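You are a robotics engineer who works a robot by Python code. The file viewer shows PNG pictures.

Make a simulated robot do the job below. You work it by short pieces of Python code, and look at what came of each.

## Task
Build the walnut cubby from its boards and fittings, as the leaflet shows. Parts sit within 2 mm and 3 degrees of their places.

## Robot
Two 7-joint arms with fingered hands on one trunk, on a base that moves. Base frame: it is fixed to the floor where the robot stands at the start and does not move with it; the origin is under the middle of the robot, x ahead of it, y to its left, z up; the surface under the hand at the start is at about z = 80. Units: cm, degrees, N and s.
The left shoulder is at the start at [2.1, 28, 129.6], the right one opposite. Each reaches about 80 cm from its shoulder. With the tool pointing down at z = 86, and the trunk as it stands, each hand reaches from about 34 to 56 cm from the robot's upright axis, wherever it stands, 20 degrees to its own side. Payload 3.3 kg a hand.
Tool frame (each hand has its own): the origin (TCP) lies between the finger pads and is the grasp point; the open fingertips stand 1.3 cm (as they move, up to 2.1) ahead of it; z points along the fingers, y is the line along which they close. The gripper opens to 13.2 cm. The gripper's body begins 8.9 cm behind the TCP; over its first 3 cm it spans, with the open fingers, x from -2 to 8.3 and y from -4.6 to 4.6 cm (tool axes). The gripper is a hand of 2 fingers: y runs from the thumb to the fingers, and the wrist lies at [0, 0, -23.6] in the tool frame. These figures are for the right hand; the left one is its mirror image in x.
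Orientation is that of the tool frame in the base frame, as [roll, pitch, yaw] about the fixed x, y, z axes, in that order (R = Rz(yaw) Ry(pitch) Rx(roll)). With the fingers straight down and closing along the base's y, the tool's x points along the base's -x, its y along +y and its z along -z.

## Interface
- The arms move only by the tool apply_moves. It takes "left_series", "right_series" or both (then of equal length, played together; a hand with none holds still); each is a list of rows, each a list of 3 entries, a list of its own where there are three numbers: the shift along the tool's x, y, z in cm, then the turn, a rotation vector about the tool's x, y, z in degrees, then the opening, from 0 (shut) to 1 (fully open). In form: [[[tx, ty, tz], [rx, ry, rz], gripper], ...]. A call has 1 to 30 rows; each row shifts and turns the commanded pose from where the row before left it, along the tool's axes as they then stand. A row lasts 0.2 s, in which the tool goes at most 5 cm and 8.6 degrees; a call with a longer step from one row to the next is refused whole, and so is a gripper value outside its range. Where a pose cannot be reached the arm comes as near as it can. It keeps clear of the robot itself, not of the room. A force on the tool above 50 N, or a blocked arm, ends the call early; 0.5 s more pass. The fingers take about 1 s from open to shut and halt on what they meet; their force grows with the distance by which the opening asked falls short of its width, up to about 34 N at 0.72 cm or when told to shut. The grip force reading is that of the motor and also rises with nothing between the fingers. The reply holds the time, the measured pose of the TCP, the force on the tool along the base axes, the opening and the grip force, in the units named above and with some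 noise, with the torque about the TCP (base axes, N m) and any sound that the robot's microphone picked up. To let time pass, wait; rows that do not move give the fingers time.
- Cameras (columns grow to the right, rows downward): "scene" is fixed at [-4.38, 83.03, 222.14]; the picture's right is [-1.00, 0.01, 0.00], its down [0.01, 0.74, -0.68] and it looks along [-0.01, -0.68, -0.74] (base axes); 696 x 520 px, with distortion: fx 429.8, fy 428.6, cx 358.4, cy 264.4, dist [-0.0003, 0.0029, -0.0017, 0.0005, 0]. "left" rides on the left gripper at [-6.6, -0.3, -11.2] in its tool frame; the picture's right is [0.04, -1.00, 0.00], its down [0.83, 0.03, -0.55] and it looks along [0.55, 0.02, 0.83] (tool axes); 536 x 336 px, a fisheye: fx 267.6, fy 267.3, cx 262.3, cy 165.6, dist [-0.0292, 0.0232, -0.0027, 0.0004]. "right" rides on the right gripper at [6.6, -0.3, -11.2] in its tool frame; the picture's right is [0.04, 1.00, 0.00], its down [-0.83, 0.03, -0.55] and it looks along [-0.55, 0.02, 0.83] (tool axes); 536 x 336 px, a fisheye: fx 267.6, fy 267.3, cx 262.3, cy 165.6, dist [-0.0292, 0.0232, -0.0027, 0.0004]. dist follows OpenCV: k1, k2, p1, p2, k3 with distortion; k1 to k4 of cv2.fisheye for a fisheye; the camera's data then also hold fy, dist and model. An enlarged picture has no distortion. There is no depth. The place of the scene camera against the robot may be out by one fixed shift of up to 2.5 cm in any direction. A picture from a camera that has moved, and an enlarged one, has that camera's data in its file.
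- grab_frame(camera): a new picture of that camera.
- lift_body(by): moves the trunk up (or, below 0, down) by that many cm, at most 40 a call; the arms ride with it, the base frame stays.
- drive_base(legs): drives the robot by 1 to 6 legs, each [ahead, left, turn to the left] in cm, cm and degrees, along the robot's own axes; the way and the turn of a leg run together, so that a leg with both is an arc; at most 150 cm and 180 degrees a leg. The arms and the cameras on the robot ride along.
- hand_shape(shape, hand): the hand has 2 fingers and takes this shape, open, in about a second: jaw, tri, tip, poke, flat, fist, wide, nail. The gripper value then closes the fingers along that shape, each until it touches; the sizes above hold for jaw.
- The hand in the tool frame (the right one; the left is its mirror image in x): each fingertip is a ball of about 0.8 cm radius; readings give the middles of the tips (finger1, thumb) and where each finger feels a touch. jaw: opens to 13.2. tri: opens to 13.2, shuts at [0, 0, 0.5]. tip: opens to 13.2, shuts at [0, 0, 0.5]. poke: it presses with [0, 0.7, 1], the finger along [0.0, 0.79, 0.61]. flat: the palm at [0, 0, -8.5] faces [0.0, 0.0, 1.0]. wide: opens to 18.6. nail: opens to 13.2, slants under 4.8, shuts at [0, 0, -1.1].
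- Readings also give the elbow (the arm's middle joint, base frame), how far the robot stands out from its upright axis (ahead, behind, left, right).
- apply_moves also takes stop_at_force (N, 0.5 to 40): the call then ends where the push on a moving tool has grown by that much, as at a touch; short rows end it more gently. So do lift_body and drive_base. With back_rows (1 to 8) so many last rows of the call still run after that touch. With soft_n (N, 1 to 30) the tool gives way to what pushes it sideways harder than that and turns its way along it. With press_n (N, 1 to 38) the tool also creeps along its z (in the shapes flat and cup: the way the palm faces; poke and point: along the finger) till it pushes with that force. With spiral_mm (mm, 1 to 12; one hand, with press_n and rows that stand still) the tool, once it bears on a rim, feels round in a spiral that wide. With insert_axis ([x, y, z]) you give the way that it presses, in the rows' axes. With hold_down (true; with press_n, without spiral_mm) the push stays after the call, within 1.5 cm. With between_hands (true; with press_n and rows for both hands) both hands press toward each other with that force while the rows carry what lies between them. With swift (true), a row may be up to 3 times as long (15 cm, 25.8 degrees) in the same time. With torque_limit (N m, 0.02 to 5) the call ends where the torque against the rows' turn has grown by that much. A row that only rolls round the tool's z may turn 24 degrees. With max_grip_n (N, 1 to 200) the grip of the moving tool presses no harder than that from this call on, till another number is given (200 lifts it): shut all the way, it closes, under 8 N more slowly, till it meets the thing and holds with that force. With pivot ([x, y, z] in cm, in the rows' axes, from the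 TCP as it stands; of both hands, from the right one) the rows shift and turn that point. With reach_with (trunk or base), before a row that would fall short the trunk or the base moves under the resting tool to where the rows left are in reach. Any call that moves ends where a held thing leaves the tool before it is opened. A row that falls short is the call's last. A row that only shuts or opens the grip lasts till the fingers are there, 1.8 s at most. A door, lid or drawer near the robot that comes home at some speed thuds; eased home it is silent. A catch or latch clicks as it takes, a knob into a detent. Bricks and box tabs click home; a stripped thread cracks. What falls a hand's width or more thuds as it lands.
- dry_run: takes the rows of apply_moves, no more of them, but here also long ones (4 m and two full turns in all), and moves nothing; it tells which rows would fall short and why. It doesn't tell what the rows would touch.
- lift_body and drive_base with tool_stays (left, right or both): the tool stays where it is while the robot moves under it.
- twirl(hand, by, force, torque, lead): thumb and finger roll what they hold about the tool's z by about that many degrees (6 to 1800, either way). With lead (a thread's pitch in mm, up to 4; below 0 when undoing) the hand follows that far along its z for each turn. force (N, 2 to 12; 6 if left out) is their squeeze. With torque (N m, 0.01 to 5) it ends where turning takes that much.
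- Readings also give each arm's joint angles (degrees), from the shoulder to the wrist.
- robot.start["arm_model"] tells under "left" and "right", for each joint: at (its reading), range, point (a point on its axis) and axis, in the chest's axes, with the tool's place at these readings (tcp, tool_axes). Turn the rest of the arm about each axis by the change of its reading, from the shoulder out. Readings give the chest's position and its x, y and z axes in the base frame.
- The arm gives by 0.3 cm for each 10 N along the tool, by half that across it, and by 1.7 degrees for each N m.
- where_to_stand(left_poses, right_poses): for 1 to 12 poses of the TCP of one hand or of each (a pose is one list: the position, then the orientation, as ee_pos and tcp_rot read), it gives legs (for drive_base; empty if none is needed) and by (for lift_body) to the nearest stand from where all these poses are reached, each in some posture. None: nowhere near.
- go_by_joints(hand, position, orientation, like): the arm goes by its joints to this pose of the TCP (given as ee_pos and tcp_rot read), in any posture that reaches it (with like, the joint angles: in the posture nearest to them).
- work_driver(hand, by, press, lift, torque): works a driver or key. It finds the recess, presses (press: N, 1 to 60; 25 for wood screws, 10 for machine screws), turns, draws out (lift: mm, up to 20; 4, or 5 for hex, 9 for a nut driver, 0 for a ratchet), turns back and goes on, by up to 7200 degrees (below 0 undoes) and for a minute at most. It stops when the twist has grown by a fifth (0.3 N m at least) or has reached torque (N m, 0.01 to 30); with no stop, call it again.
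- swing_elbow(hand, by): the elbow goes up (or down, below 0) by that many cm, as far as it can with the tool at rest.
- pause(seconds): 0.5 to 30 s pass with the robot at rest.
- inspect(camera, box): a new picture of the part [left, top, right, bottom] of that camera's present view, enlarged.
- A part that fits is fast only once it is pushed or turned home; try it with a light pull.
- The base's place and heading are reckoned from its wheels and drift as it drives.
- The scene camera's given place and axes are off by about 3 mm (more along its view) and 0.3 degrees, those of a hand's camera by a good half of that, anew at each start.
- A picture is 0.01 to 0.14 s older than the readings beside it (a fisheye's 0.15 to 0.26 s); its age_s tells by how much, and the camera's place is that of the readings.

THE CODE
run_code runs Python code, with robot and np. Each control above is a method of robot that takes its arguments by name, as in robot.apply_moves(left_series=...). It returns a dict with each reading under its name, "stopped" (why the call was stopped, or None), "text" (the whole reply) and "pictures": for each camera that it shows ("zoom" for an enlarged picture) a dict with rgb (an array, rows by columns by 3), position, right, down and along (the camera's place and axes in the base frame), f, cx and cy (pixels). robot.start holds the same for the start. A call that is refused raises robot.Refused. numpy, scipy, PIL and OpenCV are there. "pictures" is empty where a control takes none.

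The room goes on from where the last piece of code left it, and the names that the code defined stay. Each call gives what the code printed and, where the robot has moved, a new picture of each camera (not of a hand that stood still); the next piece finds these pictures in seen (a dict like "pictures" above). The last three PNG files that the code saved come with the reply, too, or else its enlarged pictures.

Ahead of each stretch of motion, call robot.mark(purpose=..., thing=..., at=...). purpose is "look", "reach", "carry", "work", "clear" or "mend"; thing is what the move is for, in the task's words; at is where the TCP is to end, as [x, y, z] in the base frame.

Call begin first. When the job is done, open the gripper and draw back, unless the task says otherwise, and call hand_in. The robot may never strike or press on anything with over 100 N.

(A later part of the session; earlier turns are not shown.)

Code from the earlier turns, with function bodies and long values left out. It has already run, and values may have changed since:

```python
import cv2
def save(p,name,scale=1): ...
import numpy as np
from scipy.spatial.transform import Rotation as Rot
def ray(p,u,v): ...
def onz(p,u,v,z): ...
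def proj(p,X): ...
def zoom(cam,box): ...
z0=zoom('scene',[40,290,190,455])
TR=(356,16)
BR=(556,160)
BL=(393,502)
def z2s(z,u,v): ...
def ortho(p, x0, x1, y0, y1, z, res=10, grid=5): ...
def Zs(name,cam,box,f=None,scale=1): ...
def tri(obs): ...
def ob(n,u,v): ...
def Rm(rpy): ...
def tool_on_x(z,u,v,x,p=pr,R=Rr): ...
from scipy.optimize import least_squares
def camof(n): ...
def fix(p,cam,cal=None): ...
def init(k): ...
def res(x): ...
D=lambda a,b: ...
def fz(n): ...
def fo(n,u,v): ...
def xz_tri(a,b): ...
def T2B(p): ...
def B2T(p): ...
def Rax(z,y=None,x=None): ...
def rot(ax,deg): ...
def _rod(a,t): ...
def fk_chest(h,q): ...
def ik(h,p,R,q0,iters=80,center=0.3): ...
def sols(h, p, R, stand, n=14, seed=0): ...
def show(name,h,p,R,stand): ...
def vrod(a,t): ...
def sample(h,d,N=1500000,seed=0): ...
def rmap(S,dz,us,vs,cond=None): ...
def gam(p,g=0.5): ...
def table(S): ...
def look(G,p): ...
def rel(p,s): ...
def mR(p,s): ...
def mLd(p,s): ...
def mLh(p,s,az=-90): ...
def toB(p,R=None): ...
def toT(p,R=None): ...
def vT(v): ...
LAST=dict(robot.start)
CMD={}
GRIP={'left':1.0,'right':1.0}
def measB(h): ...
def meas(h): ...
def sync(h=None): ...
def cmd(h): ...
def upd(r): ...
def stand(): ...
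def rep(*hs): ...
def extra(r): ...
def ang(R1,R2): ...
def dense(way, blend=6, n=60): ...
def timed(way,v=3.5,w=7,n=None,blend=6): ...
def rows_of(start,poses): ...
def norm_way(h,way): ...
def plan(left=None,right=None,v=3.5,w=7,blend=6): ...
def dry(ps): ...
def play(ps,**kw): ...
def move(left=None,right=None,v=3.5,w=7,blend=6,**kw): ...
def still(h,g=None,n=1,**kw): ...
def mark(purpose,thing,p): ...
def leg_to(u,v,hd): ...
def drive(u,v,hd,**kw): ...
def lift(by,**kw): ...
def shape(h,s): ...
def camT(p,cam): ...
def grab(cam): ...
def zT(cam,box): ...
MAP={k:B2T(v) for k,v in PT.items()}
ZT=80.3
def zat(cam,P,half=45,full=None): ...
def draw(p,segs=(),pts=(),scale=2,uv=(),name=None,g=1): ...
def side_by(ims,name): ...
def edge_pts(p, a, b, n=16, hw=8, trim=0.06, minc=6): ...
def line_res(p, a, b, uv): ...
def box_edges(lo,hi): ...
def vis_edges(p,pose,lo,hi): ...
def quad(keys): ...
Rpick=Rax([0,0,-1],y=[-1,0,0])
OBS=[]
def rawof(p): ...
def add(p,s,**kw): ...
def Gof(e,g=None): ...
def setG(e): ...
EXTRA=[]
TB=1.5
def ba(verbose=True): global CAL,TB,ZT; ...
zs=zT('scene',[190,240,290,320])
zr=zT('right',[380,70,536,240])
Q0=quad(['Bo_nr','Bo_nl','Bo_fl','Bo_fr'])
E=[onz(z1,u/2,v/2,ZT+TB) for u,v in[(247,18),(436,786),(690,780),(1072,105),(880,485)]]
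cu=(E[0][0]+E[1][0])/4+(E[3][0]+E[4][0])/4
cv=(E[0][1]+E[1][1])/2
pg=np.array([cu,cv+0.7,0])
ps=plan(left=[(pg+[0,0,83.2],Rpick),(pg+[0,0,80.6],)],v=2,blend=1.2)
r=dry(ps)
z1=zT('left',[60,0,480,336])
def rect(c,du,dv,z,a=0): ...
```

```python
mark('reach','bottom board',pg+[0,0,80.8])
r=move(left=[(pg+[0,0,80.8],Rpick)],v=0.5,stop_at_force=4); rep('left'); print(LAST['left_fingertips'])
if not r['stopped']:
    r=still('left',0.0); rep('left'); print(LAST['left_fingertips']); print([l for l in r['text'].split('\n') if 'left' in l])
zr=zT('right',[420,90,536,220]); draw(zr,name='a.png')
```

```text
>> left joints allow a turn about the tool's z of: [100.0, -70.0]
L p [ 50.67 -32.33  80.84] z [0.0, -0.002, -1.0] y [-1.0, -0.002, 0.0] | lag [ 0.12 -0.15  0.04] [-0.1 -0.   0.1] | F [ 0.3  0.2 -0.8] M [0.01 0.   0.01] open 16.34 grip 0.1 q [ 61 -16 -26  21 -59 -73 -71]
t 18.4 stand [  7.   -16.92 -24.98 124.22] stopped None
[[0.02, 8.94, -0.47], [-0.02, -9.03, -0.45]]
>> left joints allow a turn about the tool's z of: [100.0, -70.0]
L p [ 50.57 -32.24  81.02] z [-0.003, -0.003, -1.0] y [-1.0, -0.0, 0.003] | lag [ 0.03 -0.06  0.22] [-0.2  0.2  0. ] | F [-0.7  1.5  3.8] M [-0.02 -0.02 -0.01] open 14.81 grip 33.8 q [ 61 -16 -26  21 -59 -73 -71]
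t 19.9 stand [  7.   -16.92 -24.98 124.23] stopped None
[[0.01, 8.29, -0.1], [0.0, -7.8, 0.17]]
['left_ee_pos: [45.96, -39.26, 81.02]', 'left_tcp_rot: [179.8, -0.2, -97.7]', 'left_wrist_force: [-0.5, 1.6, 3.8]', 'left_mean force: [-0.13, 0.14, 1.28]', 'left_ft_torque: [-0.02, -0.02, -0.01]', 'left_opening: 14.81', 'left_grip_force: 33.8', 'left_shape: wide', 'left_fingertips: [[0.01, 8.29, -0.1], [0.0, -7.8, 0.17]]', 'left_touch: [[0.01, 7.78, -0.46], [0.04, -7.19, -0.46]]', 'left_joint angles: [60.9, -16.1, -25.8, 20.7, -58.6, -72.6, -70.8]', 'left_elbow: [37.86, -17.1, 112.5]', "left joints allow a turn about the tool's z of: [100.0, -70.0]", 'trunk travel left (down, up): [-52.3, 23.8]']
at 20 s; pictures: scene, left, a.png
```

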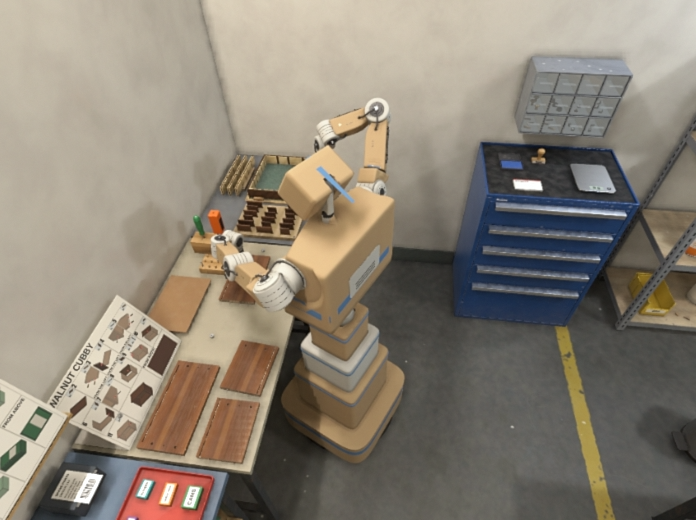

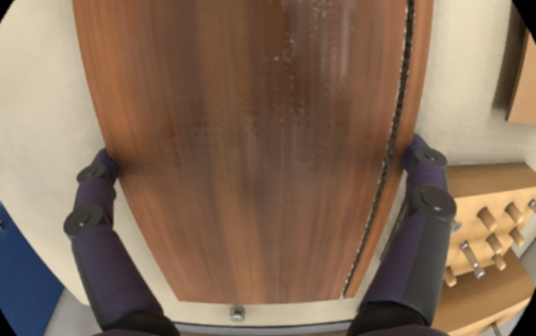

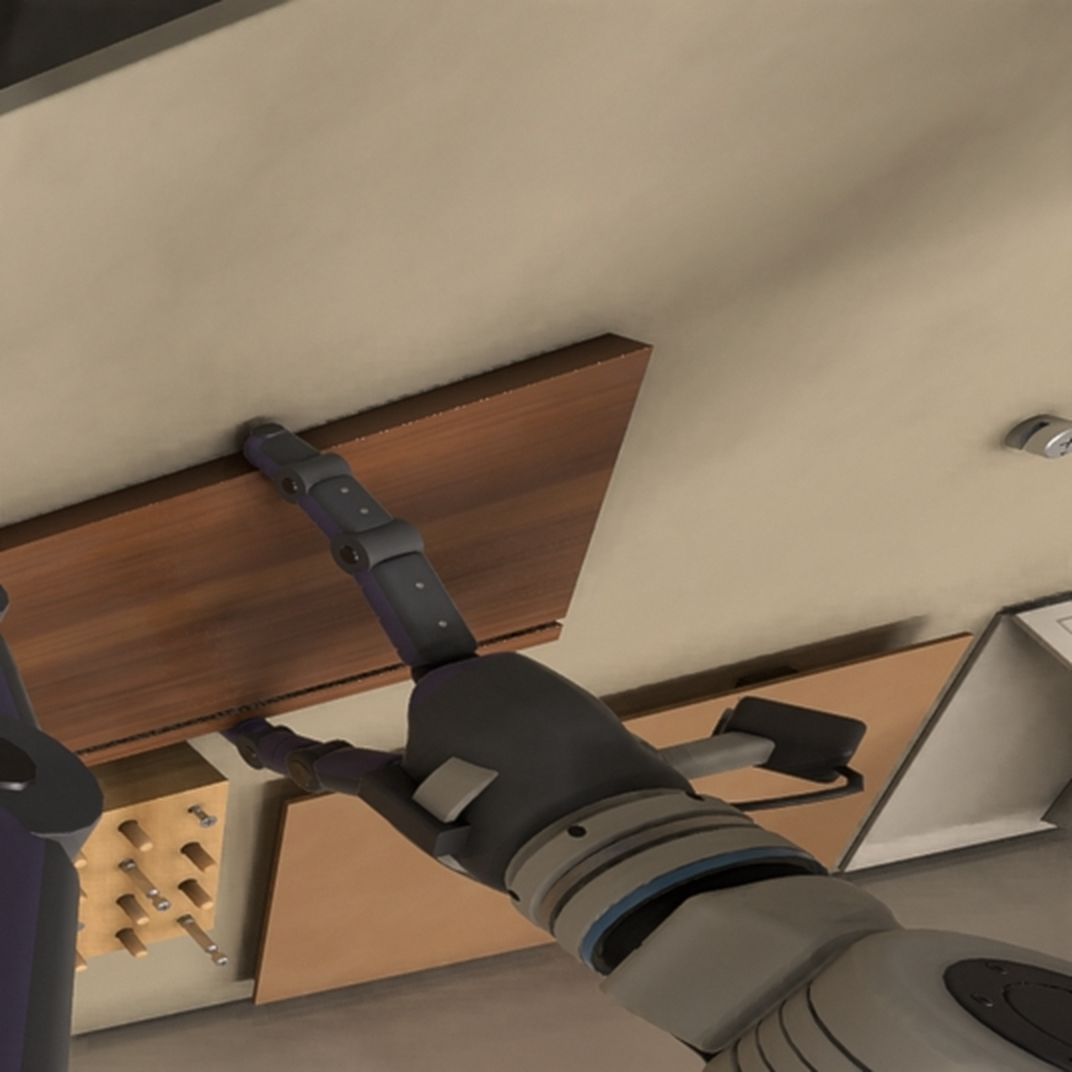

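```python
mark('carry','bottom board',[41,-12,93.5])
ps=plan(left=[(pg+[0,0,84],Rpick),([46.5,-28,90],)],v=1.8,blend=2)
r=dry(ps)
r=play(ps); rep('left'); print(LAST['left_fingertips'],LAST.get('left_touch'),LAST.get('left_mean force'))
zr=zT('right',[400,70,536,220]); draw(zr,name='a.png')
```

```text
dry(9): left hand would fall short: row 5, 6, 7, 8, 9 (row 5: the arm would meet the robot's body; short by 1.0 cm and 0.0 degrees; another posture of the arm reaches the last pose; with reach_with the robot looks for a place from which the rows are in reach)
left fingertips at the last pose, as now bent (base frame): [[34.2, -33.4, 90.2], [50.2, -35.5, 89.9]]
>> left hand out of reach, approached as far as the arm can: row 5 (row 5: the arm would meet the robot's body; short by 1.1 cm and 0.0 degrees)
>> left joints allow a turn about the tool's z of: [120.0, -10.0]
L p [ 49.43 -30.97  85.58] z [-0.002, -0.003, -1.0] y [-1.0, -0.0, 0.002] | lag [ 2.93 -2.97 -4.42] [-0.2  0.1  0. ] | F [-0.9  0.5 -4. ] M [ 0.01 -0.02  0.01] open 14.53 grip 34.6 q [ 59 -17  -8  31 -86 -92 -50]
t 21.3 stand [  7.   -16.92 -24.98 124.19] stopped None
[[0.0, 8.24, 0.03], [0.0, -7.8, 0.17]] [[-0.05, 7.85, -0.25], [-0.09, -7.24, -0.43]] [-0.13, 0.14, 1.28]
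at 21 s; pictures: scene, left, a.png
```

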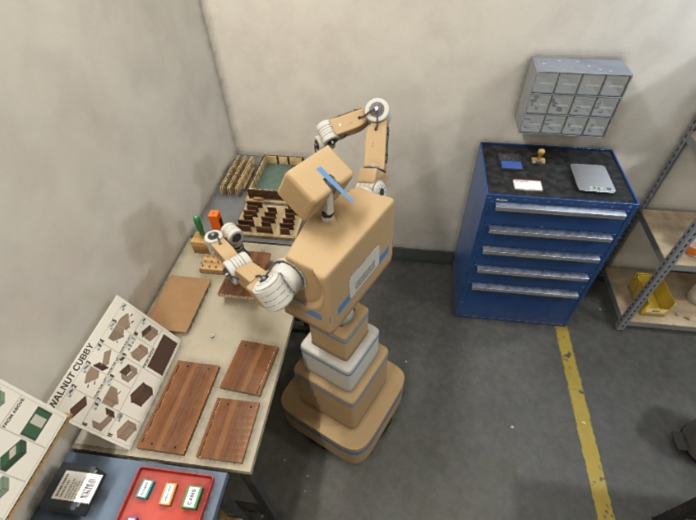

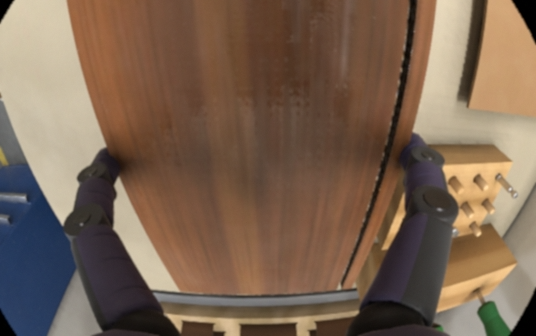

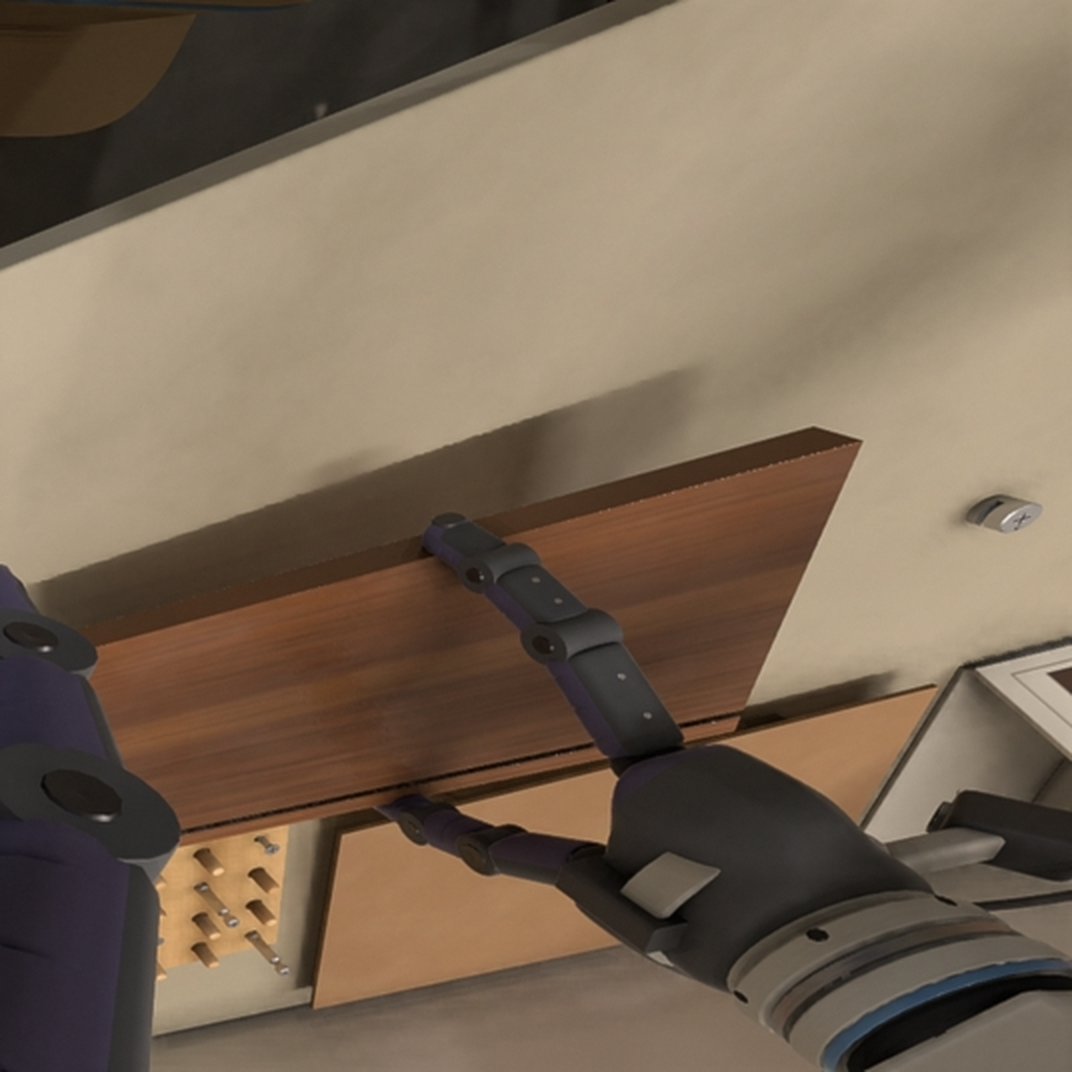

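```python
sync()
def play(ps,check=True,**kw):
    N=len(next(iter(ps.values())))
    if check and N>1:
        idx=np.unique(np.round(np.linspace(-1,N-1,min(N,30)+1)).astype(int))[1:]
        t=robot.dry_run(**{h+'_series':rows_of(cmd(h),[x[i] for i in idx]) for h,x in ps.items()})['text']
        if 'every row is in reach' not in t: raise RuntimeError('dry(%d): '%N+t)
    k=int(np.ceil(N/30));cuts=np.round(np.linspace(0,N,k+1)).astype(int)
    for a,b in zip(cuts[:-1],cuts[1:]):
        r=upd(robot.apply_moves(**{h+'_series':rows_of(cmd(h),x[a:b]) for h,x in ps.items()},**kw));extra(r)
        for h,x in ps.items():
            CMD[h]=toB(x[b-1][0],x[b-1][1]);GRIP[h]=float(np.clip(x[b-1][2],0,1))
        short='out of reach' in r['text']
        if r['stopped'] or short or 'press_n' in kw or 'soft_n' in kw:
            for h in ps: sync(h)
        if r['stopped'] or short: r['stopped']=r['stopped'] or 'short'; break
    return r
def upd(r):
    for k in list(LAST):
        if k.endswith(('_touch','mean force')): del LAST[k]
    for k,v in r.items():
        if k!='pictures': LAST[k]=v
    return r
def extra(r):
    keys=('clock','left_','right_','trunk travel','robot x','stands out','chest ','left joints allow','right joints allow')
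    for l in r['text'].split('\n'):
        if not l.startswith(keys) and l.strip(): print('>>',l)
def xf(pose,p): return pose[0]+pose[1]@np.array(p,float)
def mul(a,b): return (a[0]+a[1]@b[0],a[1]@b[1])
def inv(a): return (-a[1].T@a[0],a[1].T)
def rv(R): return np.degrees(Rot.from_matrix(R).as_rotvec())
def dpose(pose,x): return (pose[0]+x[:3],Rot.from_rotvec(np.radians(x[3:6])).as_matrix()@pose[1])
def fit_edges(pics,pose,edges,sig=(1,1,1,3,3,3),hws=(14,6,3),n=24,pts=(),minc=6):
    # edges: list (per picture) of segments in the object's frame, or function(pic,pose)
    x=np.zeros(6);sig=np.array(sig,float)
    for hw in hws:
        cur=dpose(pose,x);ms=[]
        for i,p in enumerate(pics):
            for a,b in(edges(p,cur) if callable(edges) else edges[i]):
                uv=edge_pts(p,xf(cur,a),xf(cur,b),n=n,hw=hw,minc=minc)
                if len(uv)>2: ms.append((p,a,b,uv))
        def res(x):
            c=dpose(pose,x)
            return np.concatenate([line_res(p,xf(c,a),xf(c,b),uv)/0.6 for p,a,b,uv in ms]+[(proj(p,xf(c,P))[0]-uv)/0.25 for p,P,uv in pts]+[x/sig])
        s=least_squares(res,x,loss='cauchy');x=s.x
    sd=np.sqrt(np.diag(np.linalg.pinv(s.jac.T@s.jac)))
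    print('fit: d',x,'sd',sd,'inliers %d/%d'%((np.abs(s.fun)<2).sum(),len(s.fun)))
    return dpose(pose,x),ms
def show_fit(p,pose,ms,scale=2,name=None,pts=()):
    m=[q for q in ms if q[0] is p]
    return draw(p,[(xf(pose,a),xf(pose,b)) for _,a,b,_ in m],[xf(pose,P) for P in pts],scale,np.vstack([q[3] for q in m]) if m else(),name)
def boxE(*boxes):
    def f(p,pose):
        c=pose[1].T@(p['position']-pose[0]);out=[]
        for lo,hi in boxes: out+=[(a,b) for a,b,n0,n1 in box_edges(lo,hi) if((c-a)@n0>0 or(c-a)@n1>0) and np.linalg.norm(b-a)>3]
        return out
    return f
# cubby frame: X right, Y back, Z up; origin in the middle of the bottom board
LB=26.8
BOT=([-LB/2,-7.5,-0.75],[LB/2,7.5,0.75])
p,R=meas('left')
Rc0=np.c_[[0,-1,0],[1,0,0],[0,0,1]].astype(float)
pose0=(p+[-0.2,-0.65,-0.35],Rc0)
z1=zT('left',[60,0,480,336])
pose,ms=fit_edges([z1,zr],pose0,boxE(BOT),hws=(20,8,3))
show_fit(z1,pose,ms,name='a.png');show_fit(zr,pose,ms,name='b.png')
GL_=mul(inv(meas('left')),pose);print(GL_[0],rv(GL_[1]@(Rpick.T@Rc0).T))
```

```text
fit: d [ 0.1   0.01  0.23  3.3  -0.7   0.06] sd [0.01 0.02 0.01 0.07 0.08 0.07] inliers 141/146
[0.64 0.1  0.12] [ 0.8  -3.5  -0.04]
at 21 s; pictures: a.png, b.png
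```

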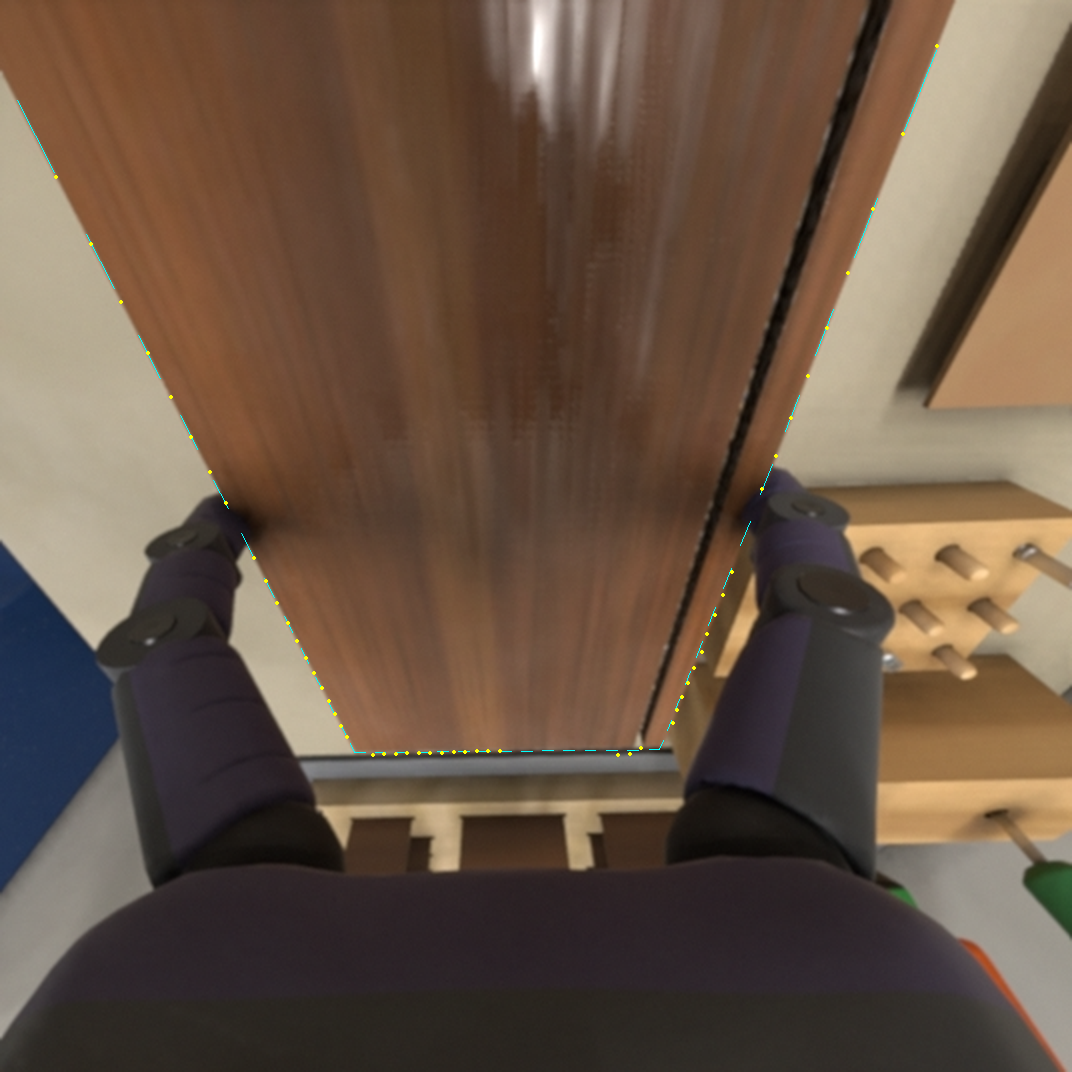

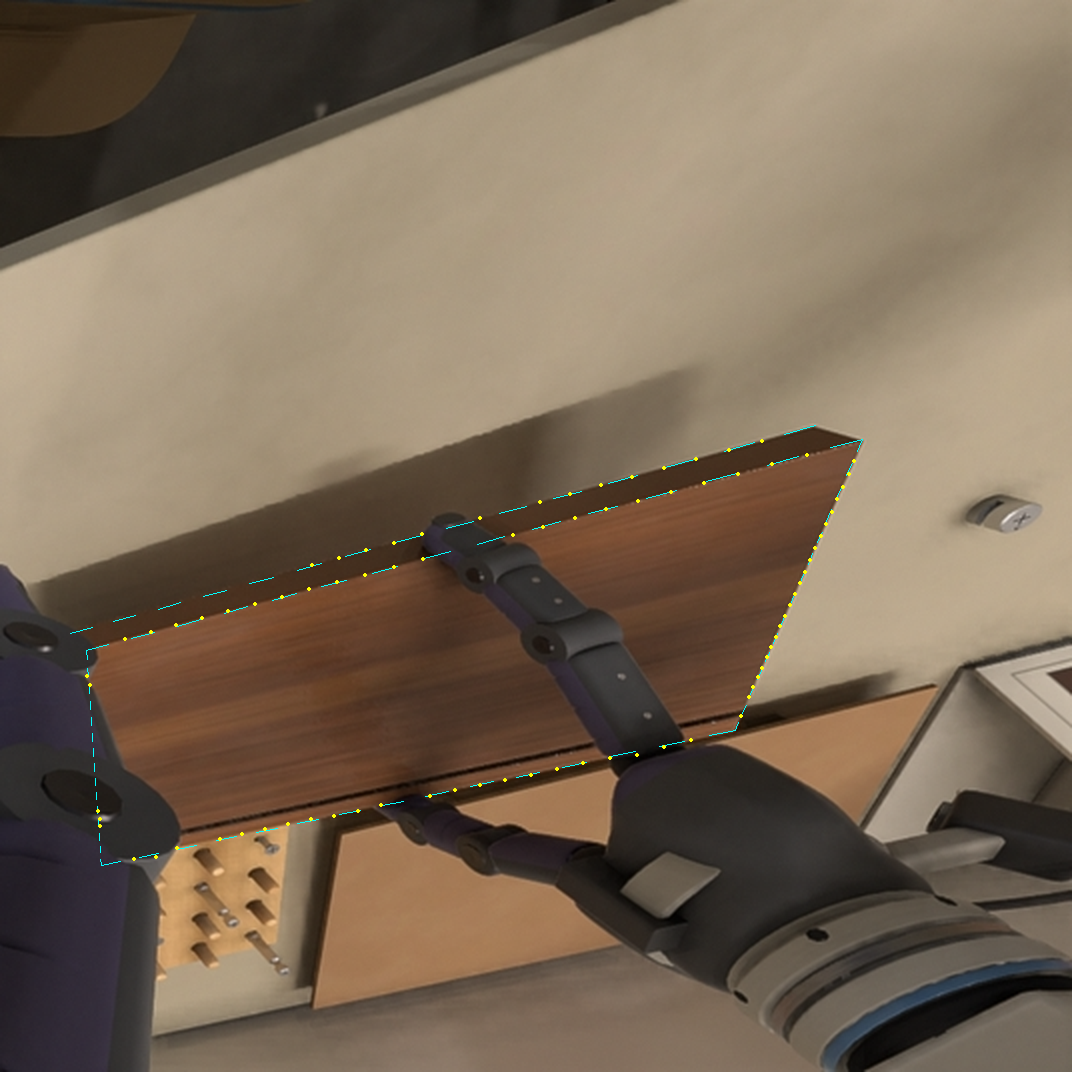

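```python
r=upd(robot.pause(seconds=1.5)); rep('left'); print(LAST['left_fingertips'],LAST.get('left_touch'),LAST.get('left_mean force'))
z1=zT('left',[60,0,480,336]);zr=zT('right',[400,70,536,220])
pose,ms=fit_edges([z1,zr],mul(meas('left'),GL_),boxE(BOT),hws=(20,8,3))
GL_=mul(inv(meas('left')),pose);print(GL_[0],rv(GL_[1]@(Rpick.T@Rc0).T))
show_fit(zr,pose,ms,scale=1,name='b.png')
```

```text
L p [ 49.41 -31.    85.6 ] z [-0.002, -0.002, -1.0] y [-1.0, -0.0, 0.002] | lag [-0.02 -0.02  0.02] [0.1 0.  0. ] | F [ 0.1 -0.6 -3.9] M [-0.    0.02  0.02] open 14.16 grip 33.0 q [ 59 -18  -8  30 -85 -92 -50]
t 22.8 stand [  7.   -16.92 -24.98 124.19] stopped None
[[0.0, 8.24, 0.03], [0.0, -7.8, 0.17]] [[0.01, 7.8, -0.34], [-0.05, -7.19, -0.43]] [0.03, 0.04, -4.11]
fit: d [-0.07  0.46  0.05 -1.2  -0.53 -1.4 ] sd [0.02 0.03 0.02 0.09 0.08 0.11] inliers 109/126
[0.18 0.17 0.07] [ 1.37 -2.29  1.34]
at 23 s; pictures: scene, left, b.png
```

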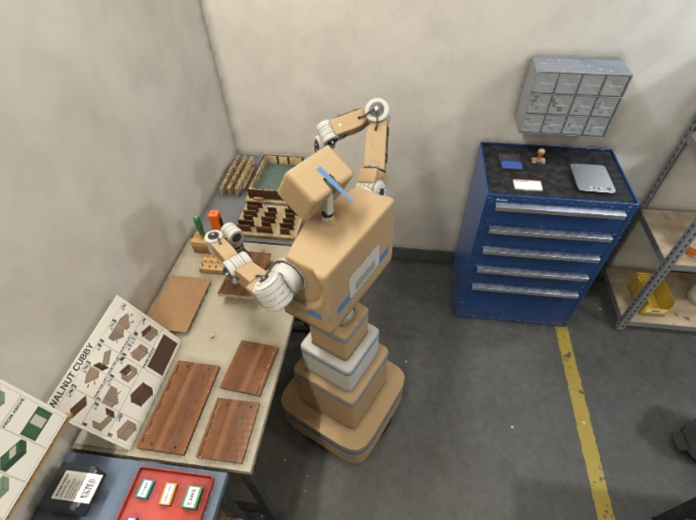

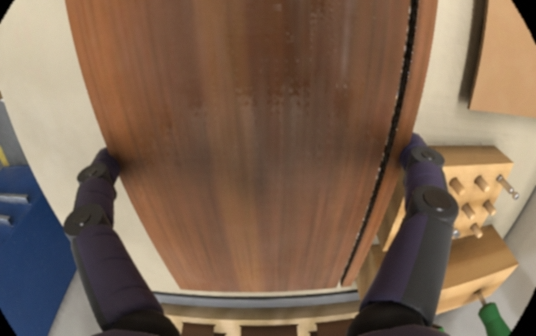

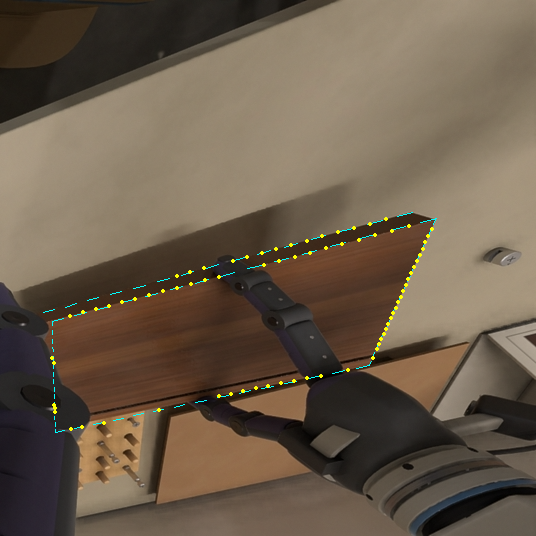

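```python
r=robot.grab_frame(camera='left'); print(r['text']); print(r.keys())
z1b=zT('left',[60,0,480,336]);zrb=zT('right',[400,70,536,220])
pose2,ms=fit_edges([z1b,zrb],pose,boxE(BOT),hws=(10,5,3))
g2=mul(inv(meas('left')),pose2);print(g2[0],rv(g2[1]@(Rpick.T@Rc0).T))
show_fit(z1b,pose2,ms,name='a.png');show_fit(zrb,pose2,ms,name='b.png')
print(np.abs(z1b['rgb'].astype(float)-z1['rgb']).mean())
```

```text
taken
dict_keys(['stopped', 'text', 'taken', 'pictures'])
fit: d [-0.01 -0.02  0.01  0.04 -0.01  0.02] sd [0.02 0.03 0.02 0.08 0.08 0.1 ] inliers 113/127
[0.21 0.18 0.06] [ 1.38 -2.33  1.31]
5.610505077225811
at 23 s; pictures: a.png, b.png
```

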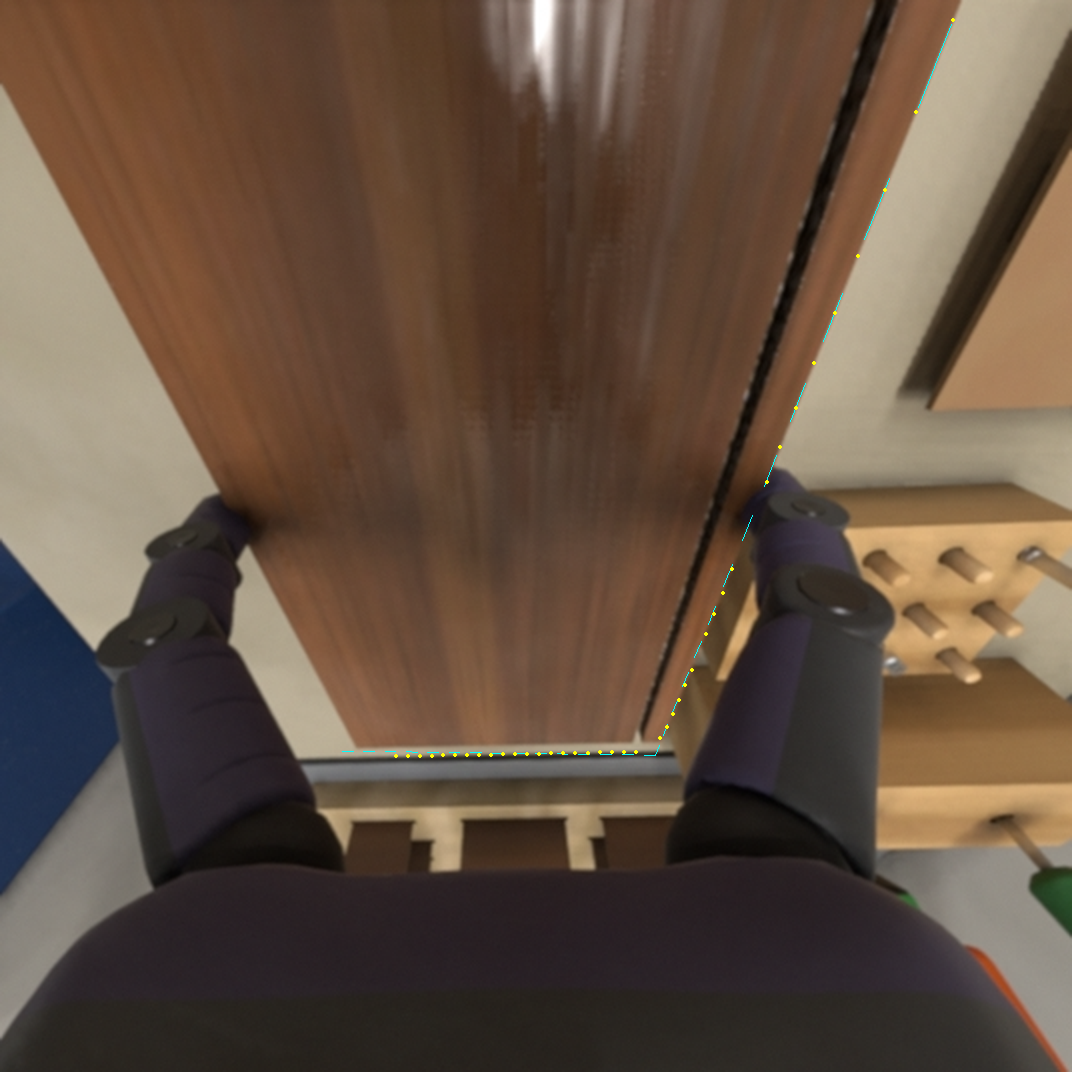

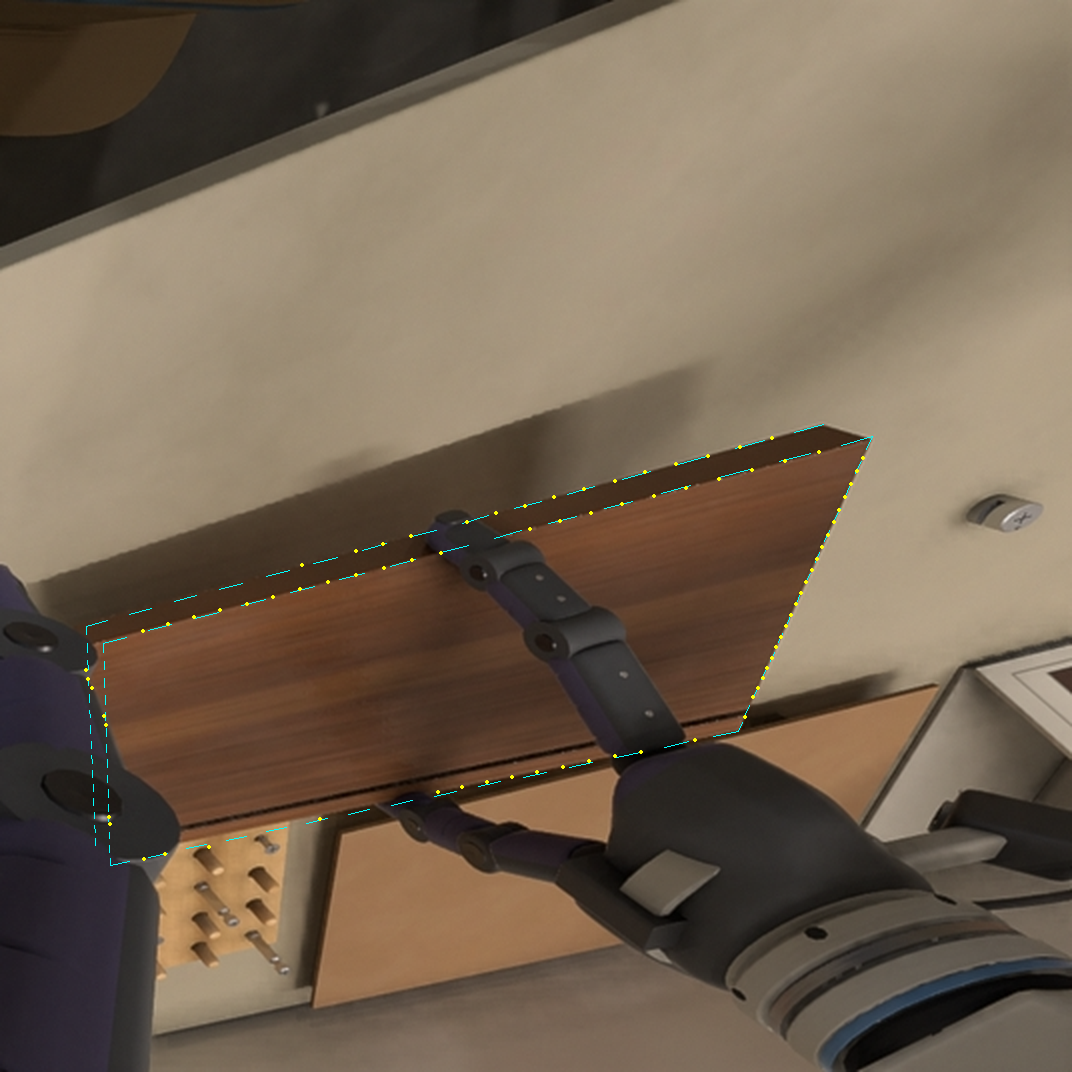

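```python
def boxE(*boxes,minlen=3):
    def f(p,pose):
        c=pose[1].T@(p['position']-pose[0]);out=[]
        for lo,hi in boxes: out+=[(a,b) for a,b,n0,n1 in box_edges(lo,hi) if((c-a)@n0>0 or(c-a)@n1>0) and np.linalg.norm(b-a)>minlen]
        return out
    return f
def woody(c): return (c[...,0]-c[...,1])/(c[...,0]+12)>0.16
def edge_pts(p,a,b,n=16,hw=8,trim=0.04,minc=6,wood=True):
    img=cv2.GaussianBlur(p['rgb'].astype(np.float32),(0,0),0.8);H,W=img.shape[:2];out=[]
    a,b=np.array(a,float),np.array(b,float)
    for t in np.linspace(trim,1-trim,n):
        X=a+(b-a)*t
        if (X-p['position'])@p['along']<1: continue
        q=proj(p,[X,X+(b-a)*1e-3]);e=q[1]-q[0];e/=np.linalg.norm(e);nn=np.array([-e[1],e[0]]);c=q[0]
        if not(6<c[0]<W-6 and 6<c[1]<H-6): continue
        s=np.arange(-hw-3,hw+3.01,0.25);k=np.arange(-4,4.1,1)
        g=c-0.5+s[:,None,None]*nn+k[None,:,None]*e
        pr=cv2.remap(img,g[...,0].astype(np.float32),g[...,1].astype(np.float32),cv2.INTER_LINEAR,borderMode=cv2.BORDER_REPLICATE).mean(1)
        gr=np.linalg.norm(pr[14:-10]-pr[10:-14],axis=1);ss=s[12:-12]
        sc=gr*np.exp(-0.5*(ss/hw*1.2)**2)
        if wood: sc=sc*(woody(pr[24:])|woody(pr[:-24]))
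        i=int(np.argmax(sc))
        if sc[i]<=0: continue
        while 0<i<len(gr)-1 and max(gr[i-1],gr[i+1])>gr[i]: i+=1 if gr[i+1]>gr[i-1] else -1
        if gr[i]<minc or i<2 or i>len(gr)-3: continue
        j=slice(max(0,i-5),i+6);w=np.maximum(gr[j]-0.5*gr[i],0);out.append(c+nn*(w@ss[j])/w.sum())
    return np.array(out).reshape(-1,2)
pose0=mul(meas('left'),(np.array([0.64,0.1,0.15]),rot([0,1,0],-4.3)@Rpick.T@Rc0))
pose2,ms=fit_edges([z1b,zrb],pose0,boxE(BOT),hws=(8,5,3))
GL_=mul(inv(meas('left')),pose2);print(GL_[0],rv(GL_[1]@(Rpick.T@Rc0).T))
side_by([show_fit(z1b,pose2,ms,1.2),show_fit(zrb,pose2,ms,1.2)],'a.png')
```

```text
fit: d [-0.06  0.09 -0.06 -0.09 -0.6   0.02] sd [0.01 0.02 0.01 0.07 0.07 0.07] inliers 130/142
[0.55 0.16 0.21] [ 0.6  -4.21 -0.05]
at 23 s; pictures: a.png
```

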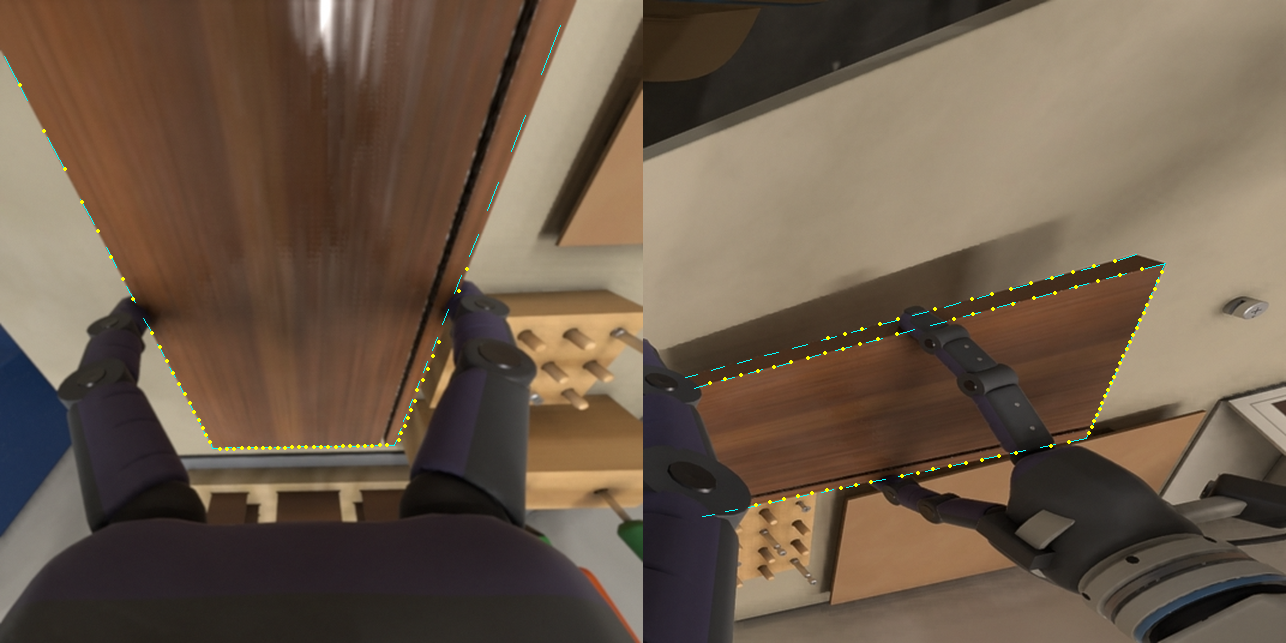

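```python
lift(8); rep('left')
s1=(11,-12,15,132); W=np.array([41,-12,0.])
Ral=Rax([0,-1,0],y=[1,0,0]); Rbe=Rax([0,-1,0],y=[-1,0,0])
def carry(pose,s_from,s_to):
    # pose at stand s_from -> where it is once the base stands at s_to
    R=rot([0,0,1],s_to[2]-s_from[2]+1e-9); return (R@(np.array(pose[0],float)-[s_from[0],s_from[1],0])+[s_to[0],s_to[1],0],R@pose[1])
tgt=carry((W+[0,0,98],Ral),s1,stand()); print(tgt[0])
p0,R0=cmd('left')
for sg in(1,-1):
    Rb=tgt[1]@rot([0,0,1],180)
    def Rt(a,b): return (R0@Rot.from_rotvec(a*Rot.from_matrix(R0.T@Rb).as_rotvec()).as_matrix())@rot([0,0,1],sg*180*b+1e-9)
    way=[(p0+[-2,4,3],Rt(.2,.03)),(p0+[-6,5,6],Rt(.55,.25)),(tgt[0]+[2,3,2],Rt(.9,.6)),(tgt[0],Rt(1,1))]
    ps=plan(left=way,v=2.5,w=7); print(sg); dry(ps)
```

```text
L p [ 49.39 -31.04  93.7 ] z [-0.002, -0.002, -1.0] y [-1.0, -0.0, 0.002] | lag [0. 0. 0.] [0. 0. 0.] | F [ 0.4  0.2 -4.1] M [0.04 0.02 0.03] open 14.16 grip 33.7 q [ 63 -16 -19  26 -86 -80 -47]
t 24.3 stand [  7.   -16.92 -24.98 132.07] stopped None
[ 29.99 -36.19  98.  ]
1
dry(36): left hand would fall short: row 1, 2, 3, 4, 5, 6, 7, 8, 9, 10, 11, 12, 13, 14, 15, 16, 17, 18, 19, 20, 21, 22, 23, 24, 25, 26, 27, 28, 29, 30 (row 1: the arm would meet the robot's body; short by 0.4 cm and 2.0 degrees; another posture of the arm reaches the last pose; with reach_with the robot looks for a place from which the rows are in reach)
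left fingertips at the last pose, as now bent (base frame): [[30.6, -46.5, 98.0], [19.6, -34.8, 98.0]]
-1
dry(29): left hand would fall short: row 1, 2, 3, 4, 5, 6, 7, 8, 9, 10, 27, 28 (row 1: the arm would meet the robot's body; short by 0.5 cm and 2.0 degrees; another posture of the arm reaches the last pose; with reach_with the robot looks for a place from which the rows are in reach)
left fingertips at the last pose, as now bent (base frame): [[30.5, -46.5, 98.1], [19.6, -34.8, 98.0]]
at 24 s; pictures: scene, right, left
```

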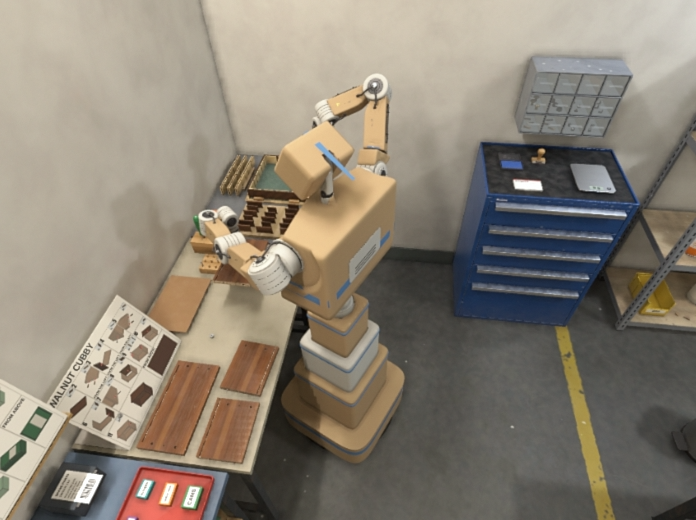

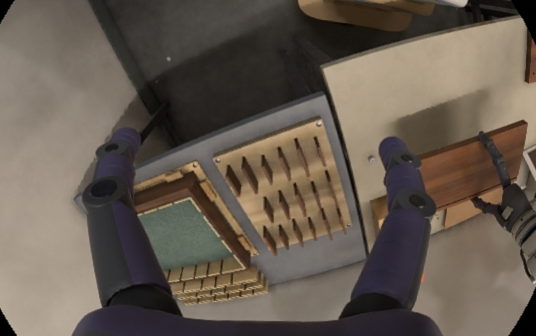

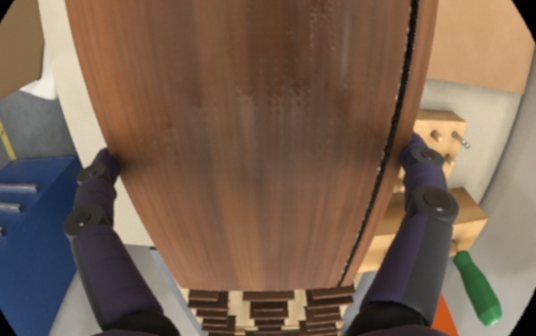

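```python
def chest(): return toT(LAST['chest position'],np.array(LAST['chest axes']).T)
def qnow(h): return np.array(LAST[h+'_joint angles'],float)
def fkT(h,q,ch=None):
    p,R,pts,_=fk_chest(h,q); ch=ch or chest(); return mul(ch,(p,R)),pts@ch[1].T+ch[0]
def ikT(h,pose,q0,ch=None,**kw):
    pc=mul(inv(ch or chest()),pose); return ik(h,pc[0],pc[1],q0,**kw)[:3]
def jway(h,qs,goal=None,n=8):
    # Cartesian way-points of a joint-space path, bent so that it starts and ends exactly
    from scipy.interpolate import PchipInterpolator
    qs=np.array([qnow(h)]+list(qs));s=np.r_[0,np.cumsum(np.abs(np.diff(qs,axis=0)).max(1))];s/=s[-1];f=PchipInterpolator(s,qs)
    ts=np.linspace(0,1,n*(len(qs)-1)+1);ps=[fkT(h,f(t))[0] for t in ts];c=cmd(h);goal=goal or ps[-1]
    d0,r0=c[0]-ps[0][0],Rot.from_matrix(c[1]@ps[0][1].T).as_rotvec();d1,r1=goal[0]-ps[-1][0],Rot.from_matrix(goal[1]@ps[-1][1].T).as_rotvec()
    return [(p+d0*(1-t)+d1*t,Rot.from_rotvec(r0*(1-t)+r1*t).as_matrix()@R) for t,(p,R) in zip(ts,ps)][1:]
def corners(box): return np.array([[x,y,z] for x in(box[0][0],box[1][0]) for y in(box[0][1],box[1][1]) for z in(box[0][2],box[1][2])])
print(fkT('left',qnow('left'))[0][0],meas('left')[0])
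qt,e,m=ikT('left',tgt,[42,7,-78,45,-43,55,100]);print(qt,e,m)
way=jway('left',[[66,-4,-50,38,-62,-20,5],qt],tgt,n=5)
for p,R in way:
    C=np.array([xf(mul((p,R),GL_),c) for c in corners(BOT)]);print(p,R[:,2],'low',C[:,2].min().round(1),'umin',C[:,0].min().round(1),'umax',C[:,0].max().round(1),'vmin',C[:,1].min().round(1))
ps=plan(left=way,v=2.5,w=7);r=dry(ps)
```

```text
[ 49.3  -30.72  93.96] [ 49.39 -31.04  93.7 ]
[ 39.51  12.95 -67.14  61.58 -47.78  43.6  103.06] 1.272225255908599e-14 35.94737574668711
[ 51.12 -34.7   94.45] [ 0.   -0.17 -0.99] low 92.1 umin 40.0 umax 62.2 vmin -50.3
[ 52.51 -38.25  95.27] [ 0.   -0.34 -0.94] low 90.3 umin 39.2 umax 66.1 vmin -53.8
[ 53.09 -41.27  96.46] [-0.01 -0.5  -0.87] low 89.5 umin 38.6 umax 68.1 vmin -55.5
[ 52.74 -43.52  98.26] [-0.06 -0.63 -0.77] low 90.4 umin 37.8 umax 68.4 vmin -55.9
[ 51.14 -44.77  99.55] [-0.15 -0.73 -0.67] low 92.4 umin 36.6 umax 66.5 vmin -55.3
[ 48.26 -44.92  99.8 ] [-0.26 -0.79 -0.56] low 91.3 umin 35.4 umax 62.0 vmin -54.2
[ 44.35 -44.01  99.34] [-0.38 -0.82 -0.44] low 87.1 umin 31.1 umax 58.5 vmin -52.6
[ 39.74 -42.1   98.63] [-0.49 -0.82 -0.3 ] low 83.6 umin 27.0 umax 53.2 vmin -50.3
[ 34.82 -39.41  98.08] [-0.59 -0.8  -0.16] low 82.4 umin 24.7 umax 45.4 vmin -47.1
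[ 29.99 -36.19  98.  ] [-0.64 -0.77  0.  ] low 84.0 umin 23.1 umax 36.8 vmin -42.7
dry(29): left hand would fall short: row 23 (row 23: the arm would meet the robot's body; short by 1.5 cm and 6.0 degrees; another posture of the arm reaches the last pose; with reach_with the robot looks for a place from which the rows are in reach)
left fingertips at the last pose, as now bent (base frame): [[30.5, -46.5, 98.0], [19.6, -34.8, 98.0]]
at 24 s; pictures: scene
```

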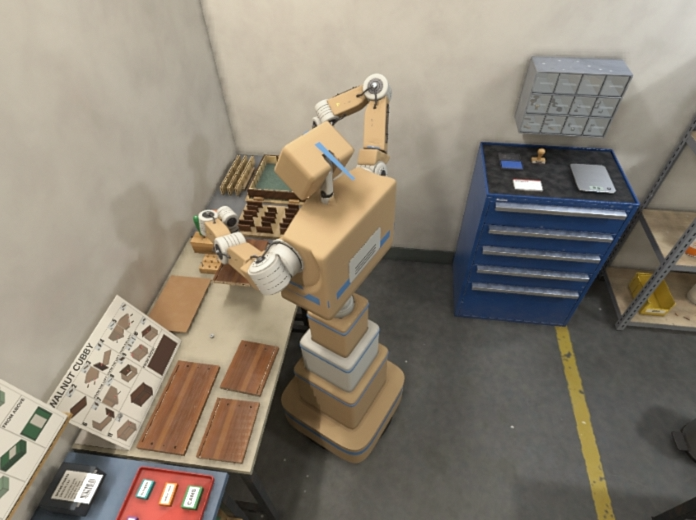

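```python
q0=camT(z0,'scene')
BRp=onz(q0,*BR,ZT);BLp=onz(q0,*BL,ZT)
o,d=ray(q0,*TR);TRp=o+d*(BRp[1]-o[1])/d[1];print(BRp,BLp,TRp)
def leaf_clear(P):
    n=np.cross([0,1,0],TRp-BRp);n/=np.linalg.norm(n);n*=-np.sign(n[0]);return (P-BRp)@n
s0=stand();lg=leg_to(*s1[:3]);print(lg)
C0=np.array([xf(mul(meas('left'),GL_),c) for c in corners(BOT)])
for t in np.linspace(0,1,6):
    a=np.radians(lg[2])*t+1e-9;M=np.array([[np.sin(a),np.cos(a)-1],[1-np.cos(a),np.sin(a)]])/np.radians(lg[2])
    b=np.array(s0[:2])+rot([0,0,1],s0[2])[:2,:2]@M@lg[:2];s=(b[0],b[1],s0[2]+lg[2]*t)
    C=np.array([carry((c,np.eye(3)),s0,s)[0] for c in C0]);print(np.round(s,1),C[np.argmax(C[:,0])],leaf_clear(C).min().round(1),'R',carry(meas('right'),s0,s)[0])
```

```text
[66.01  1.23 80.07] [66.38 42.99 80.07] [ 80.68   1.23 106.66]
[3.632020576093594, 5.355804353840377, 39.977104958496675]
[  7.  -16.9 -25. ] [ 56.75 -44.9   91.84] 13.8 R [ 17.59 -64.01 115.08]
[  8.1 -16.2 -17. ] [ 61.22 -37.07  93.34] 9.9 R [ 25.1  -61.34 115.08]
[  9.  -15.3  -9. ] [ 64.56 -28.6   93.34] 7.0 R [ 32.17 -57.65 115.08]
[  9.8 -14.3  -1. ] [ 66.69 -19.74  93.34] 5.1 R [ 38.65 -53.02 115.08]
[ 10.5 -13.2   7. ] [ 67.56 -10.67  93.34] 4.4 R [ 44.42 -47.52 115.08]
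[ 11. -12.  15.] [67.16 -1.56 93.34] 4.7 R [ 49.38 -41.28 115.08]
at 24 s; pictures: none, as the robot has not moved
```

```python
mark('carry','bottom board',[41,-12,94])
drive(*s1[:3]); rep()
p0,R0=cmd('left'); tgt=(W+[0,0,97.5],Ral)
def swingway(sg,pts):
    Rb=tgt[1]@rot([0,0,1],180)
    def Rt(a,b): return (R0@Rot.from_rotvec(a*Rot.from_matrix(R0.T@Rb).as_rotvec()).as_matrix())@rot([0,0,1],sg*180*b+1e-9)
    return [(p,Rt(a,b)) for p,a,b in pts]
def sweep(ps,h,g,*boxes):
    C=np.array([[xf(mul((p,R),g),c) for b in boxes for c in corners(b)] for p,R,_ in ps[h]])
    print('sweep lo',C.reshape(-1,3).min(0),'hi',C.reshape(-1,3).max(0),'leaf',min([leaf_clear(c) for c in C.reshape(-1,3) if c[1]>-1]+[99]))
for pts in([(p0+[1,-5,2],.25,.05),([50,-8,99],.6,.35),([44,-11,100],.9,.7),(tgt[0],1,1)],
           [(p0+[0,-4,2],.25,.0),([49,-8,99],.65,.15),([43,-11,100],1,.5),(tgt[0],1,1)]):
    ps=plan(left=swingway(-1,pts),v=2.5,w=7);sweep(ps,'left',GL_,BOT);dry(ps)
```

```text
L p [52.67  5.09 93.81] z [0.001, -0.001, -1.0] y [-0.76, -0.65, -0.0] | lag [0. 0. 0.] [0. 0. 0.] | F [-0.5  0.6 -5.3] M [ 0.03 -0.01  0.02] open 14.15 grip 34.2 q [ 63 -16 -19  26 -85 -80 -47]
R p [ 49.8  -40.56 115.24] z [-0.002, -0.0, -1.0] y [-0.264, 0.964, 0.0] | lag [0. 0. 0.] [0. 0. 0.] | F [-0.1  0.1  1. ] M [-0.02  0.02 -0.02] open 13.19 grip 0.0 q [-16 138  20 126 -57  33  62]
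t 26.9 stand [ 11.08 -11.68  15.32 132.14] stopped None
sweep lo [ 29.44 -15.55  82.86] hi [ 68.3   19.13 114.24] leaf 18.874503668119207
dry(29): left hand would fall short: row 2, 3, 4, 5, 6, 7, 8, 9, 10, 11, 12 (row 2: the arm would meet the robot's body; short by 0.9 cm and 4.0 degrees; another posture of the arm reaches the last pose; with reach_with the robot looks for a place from which the rows are in reach)
left fingertips at the last pose, as now bent (base frame): [[47.2, -19.0, 97.5], [31.3, -17.1, 97.5]]
sweep lo [ 27.48 -17.18  82.42] hi [ 67.25  19.29 113.4 ] leaf 17.508486297356587
dry(33): left hand would fall short: row 2, 3, 4, 5, 6, 7, 8, 9, 10, 11, 12, 13, 14, 15, 16, 17, 18, 19, 20, 21, 22, 23, 24, 25, 26, 27, 28, 29, 30 (row 2: the arm would meet the robot's body; short by 0.9 cm and 5.0 degrees; another posture of the arm reaches the last pose; with reach_with the robot looks for a place from which the rows are in reach)
left fingertips at the last pose, as now bent (base frame): [[47.2, -19.0, 97.4], [31.4, -17.1, 97.4]]
at 27 s; pictures: scene, right, left
```

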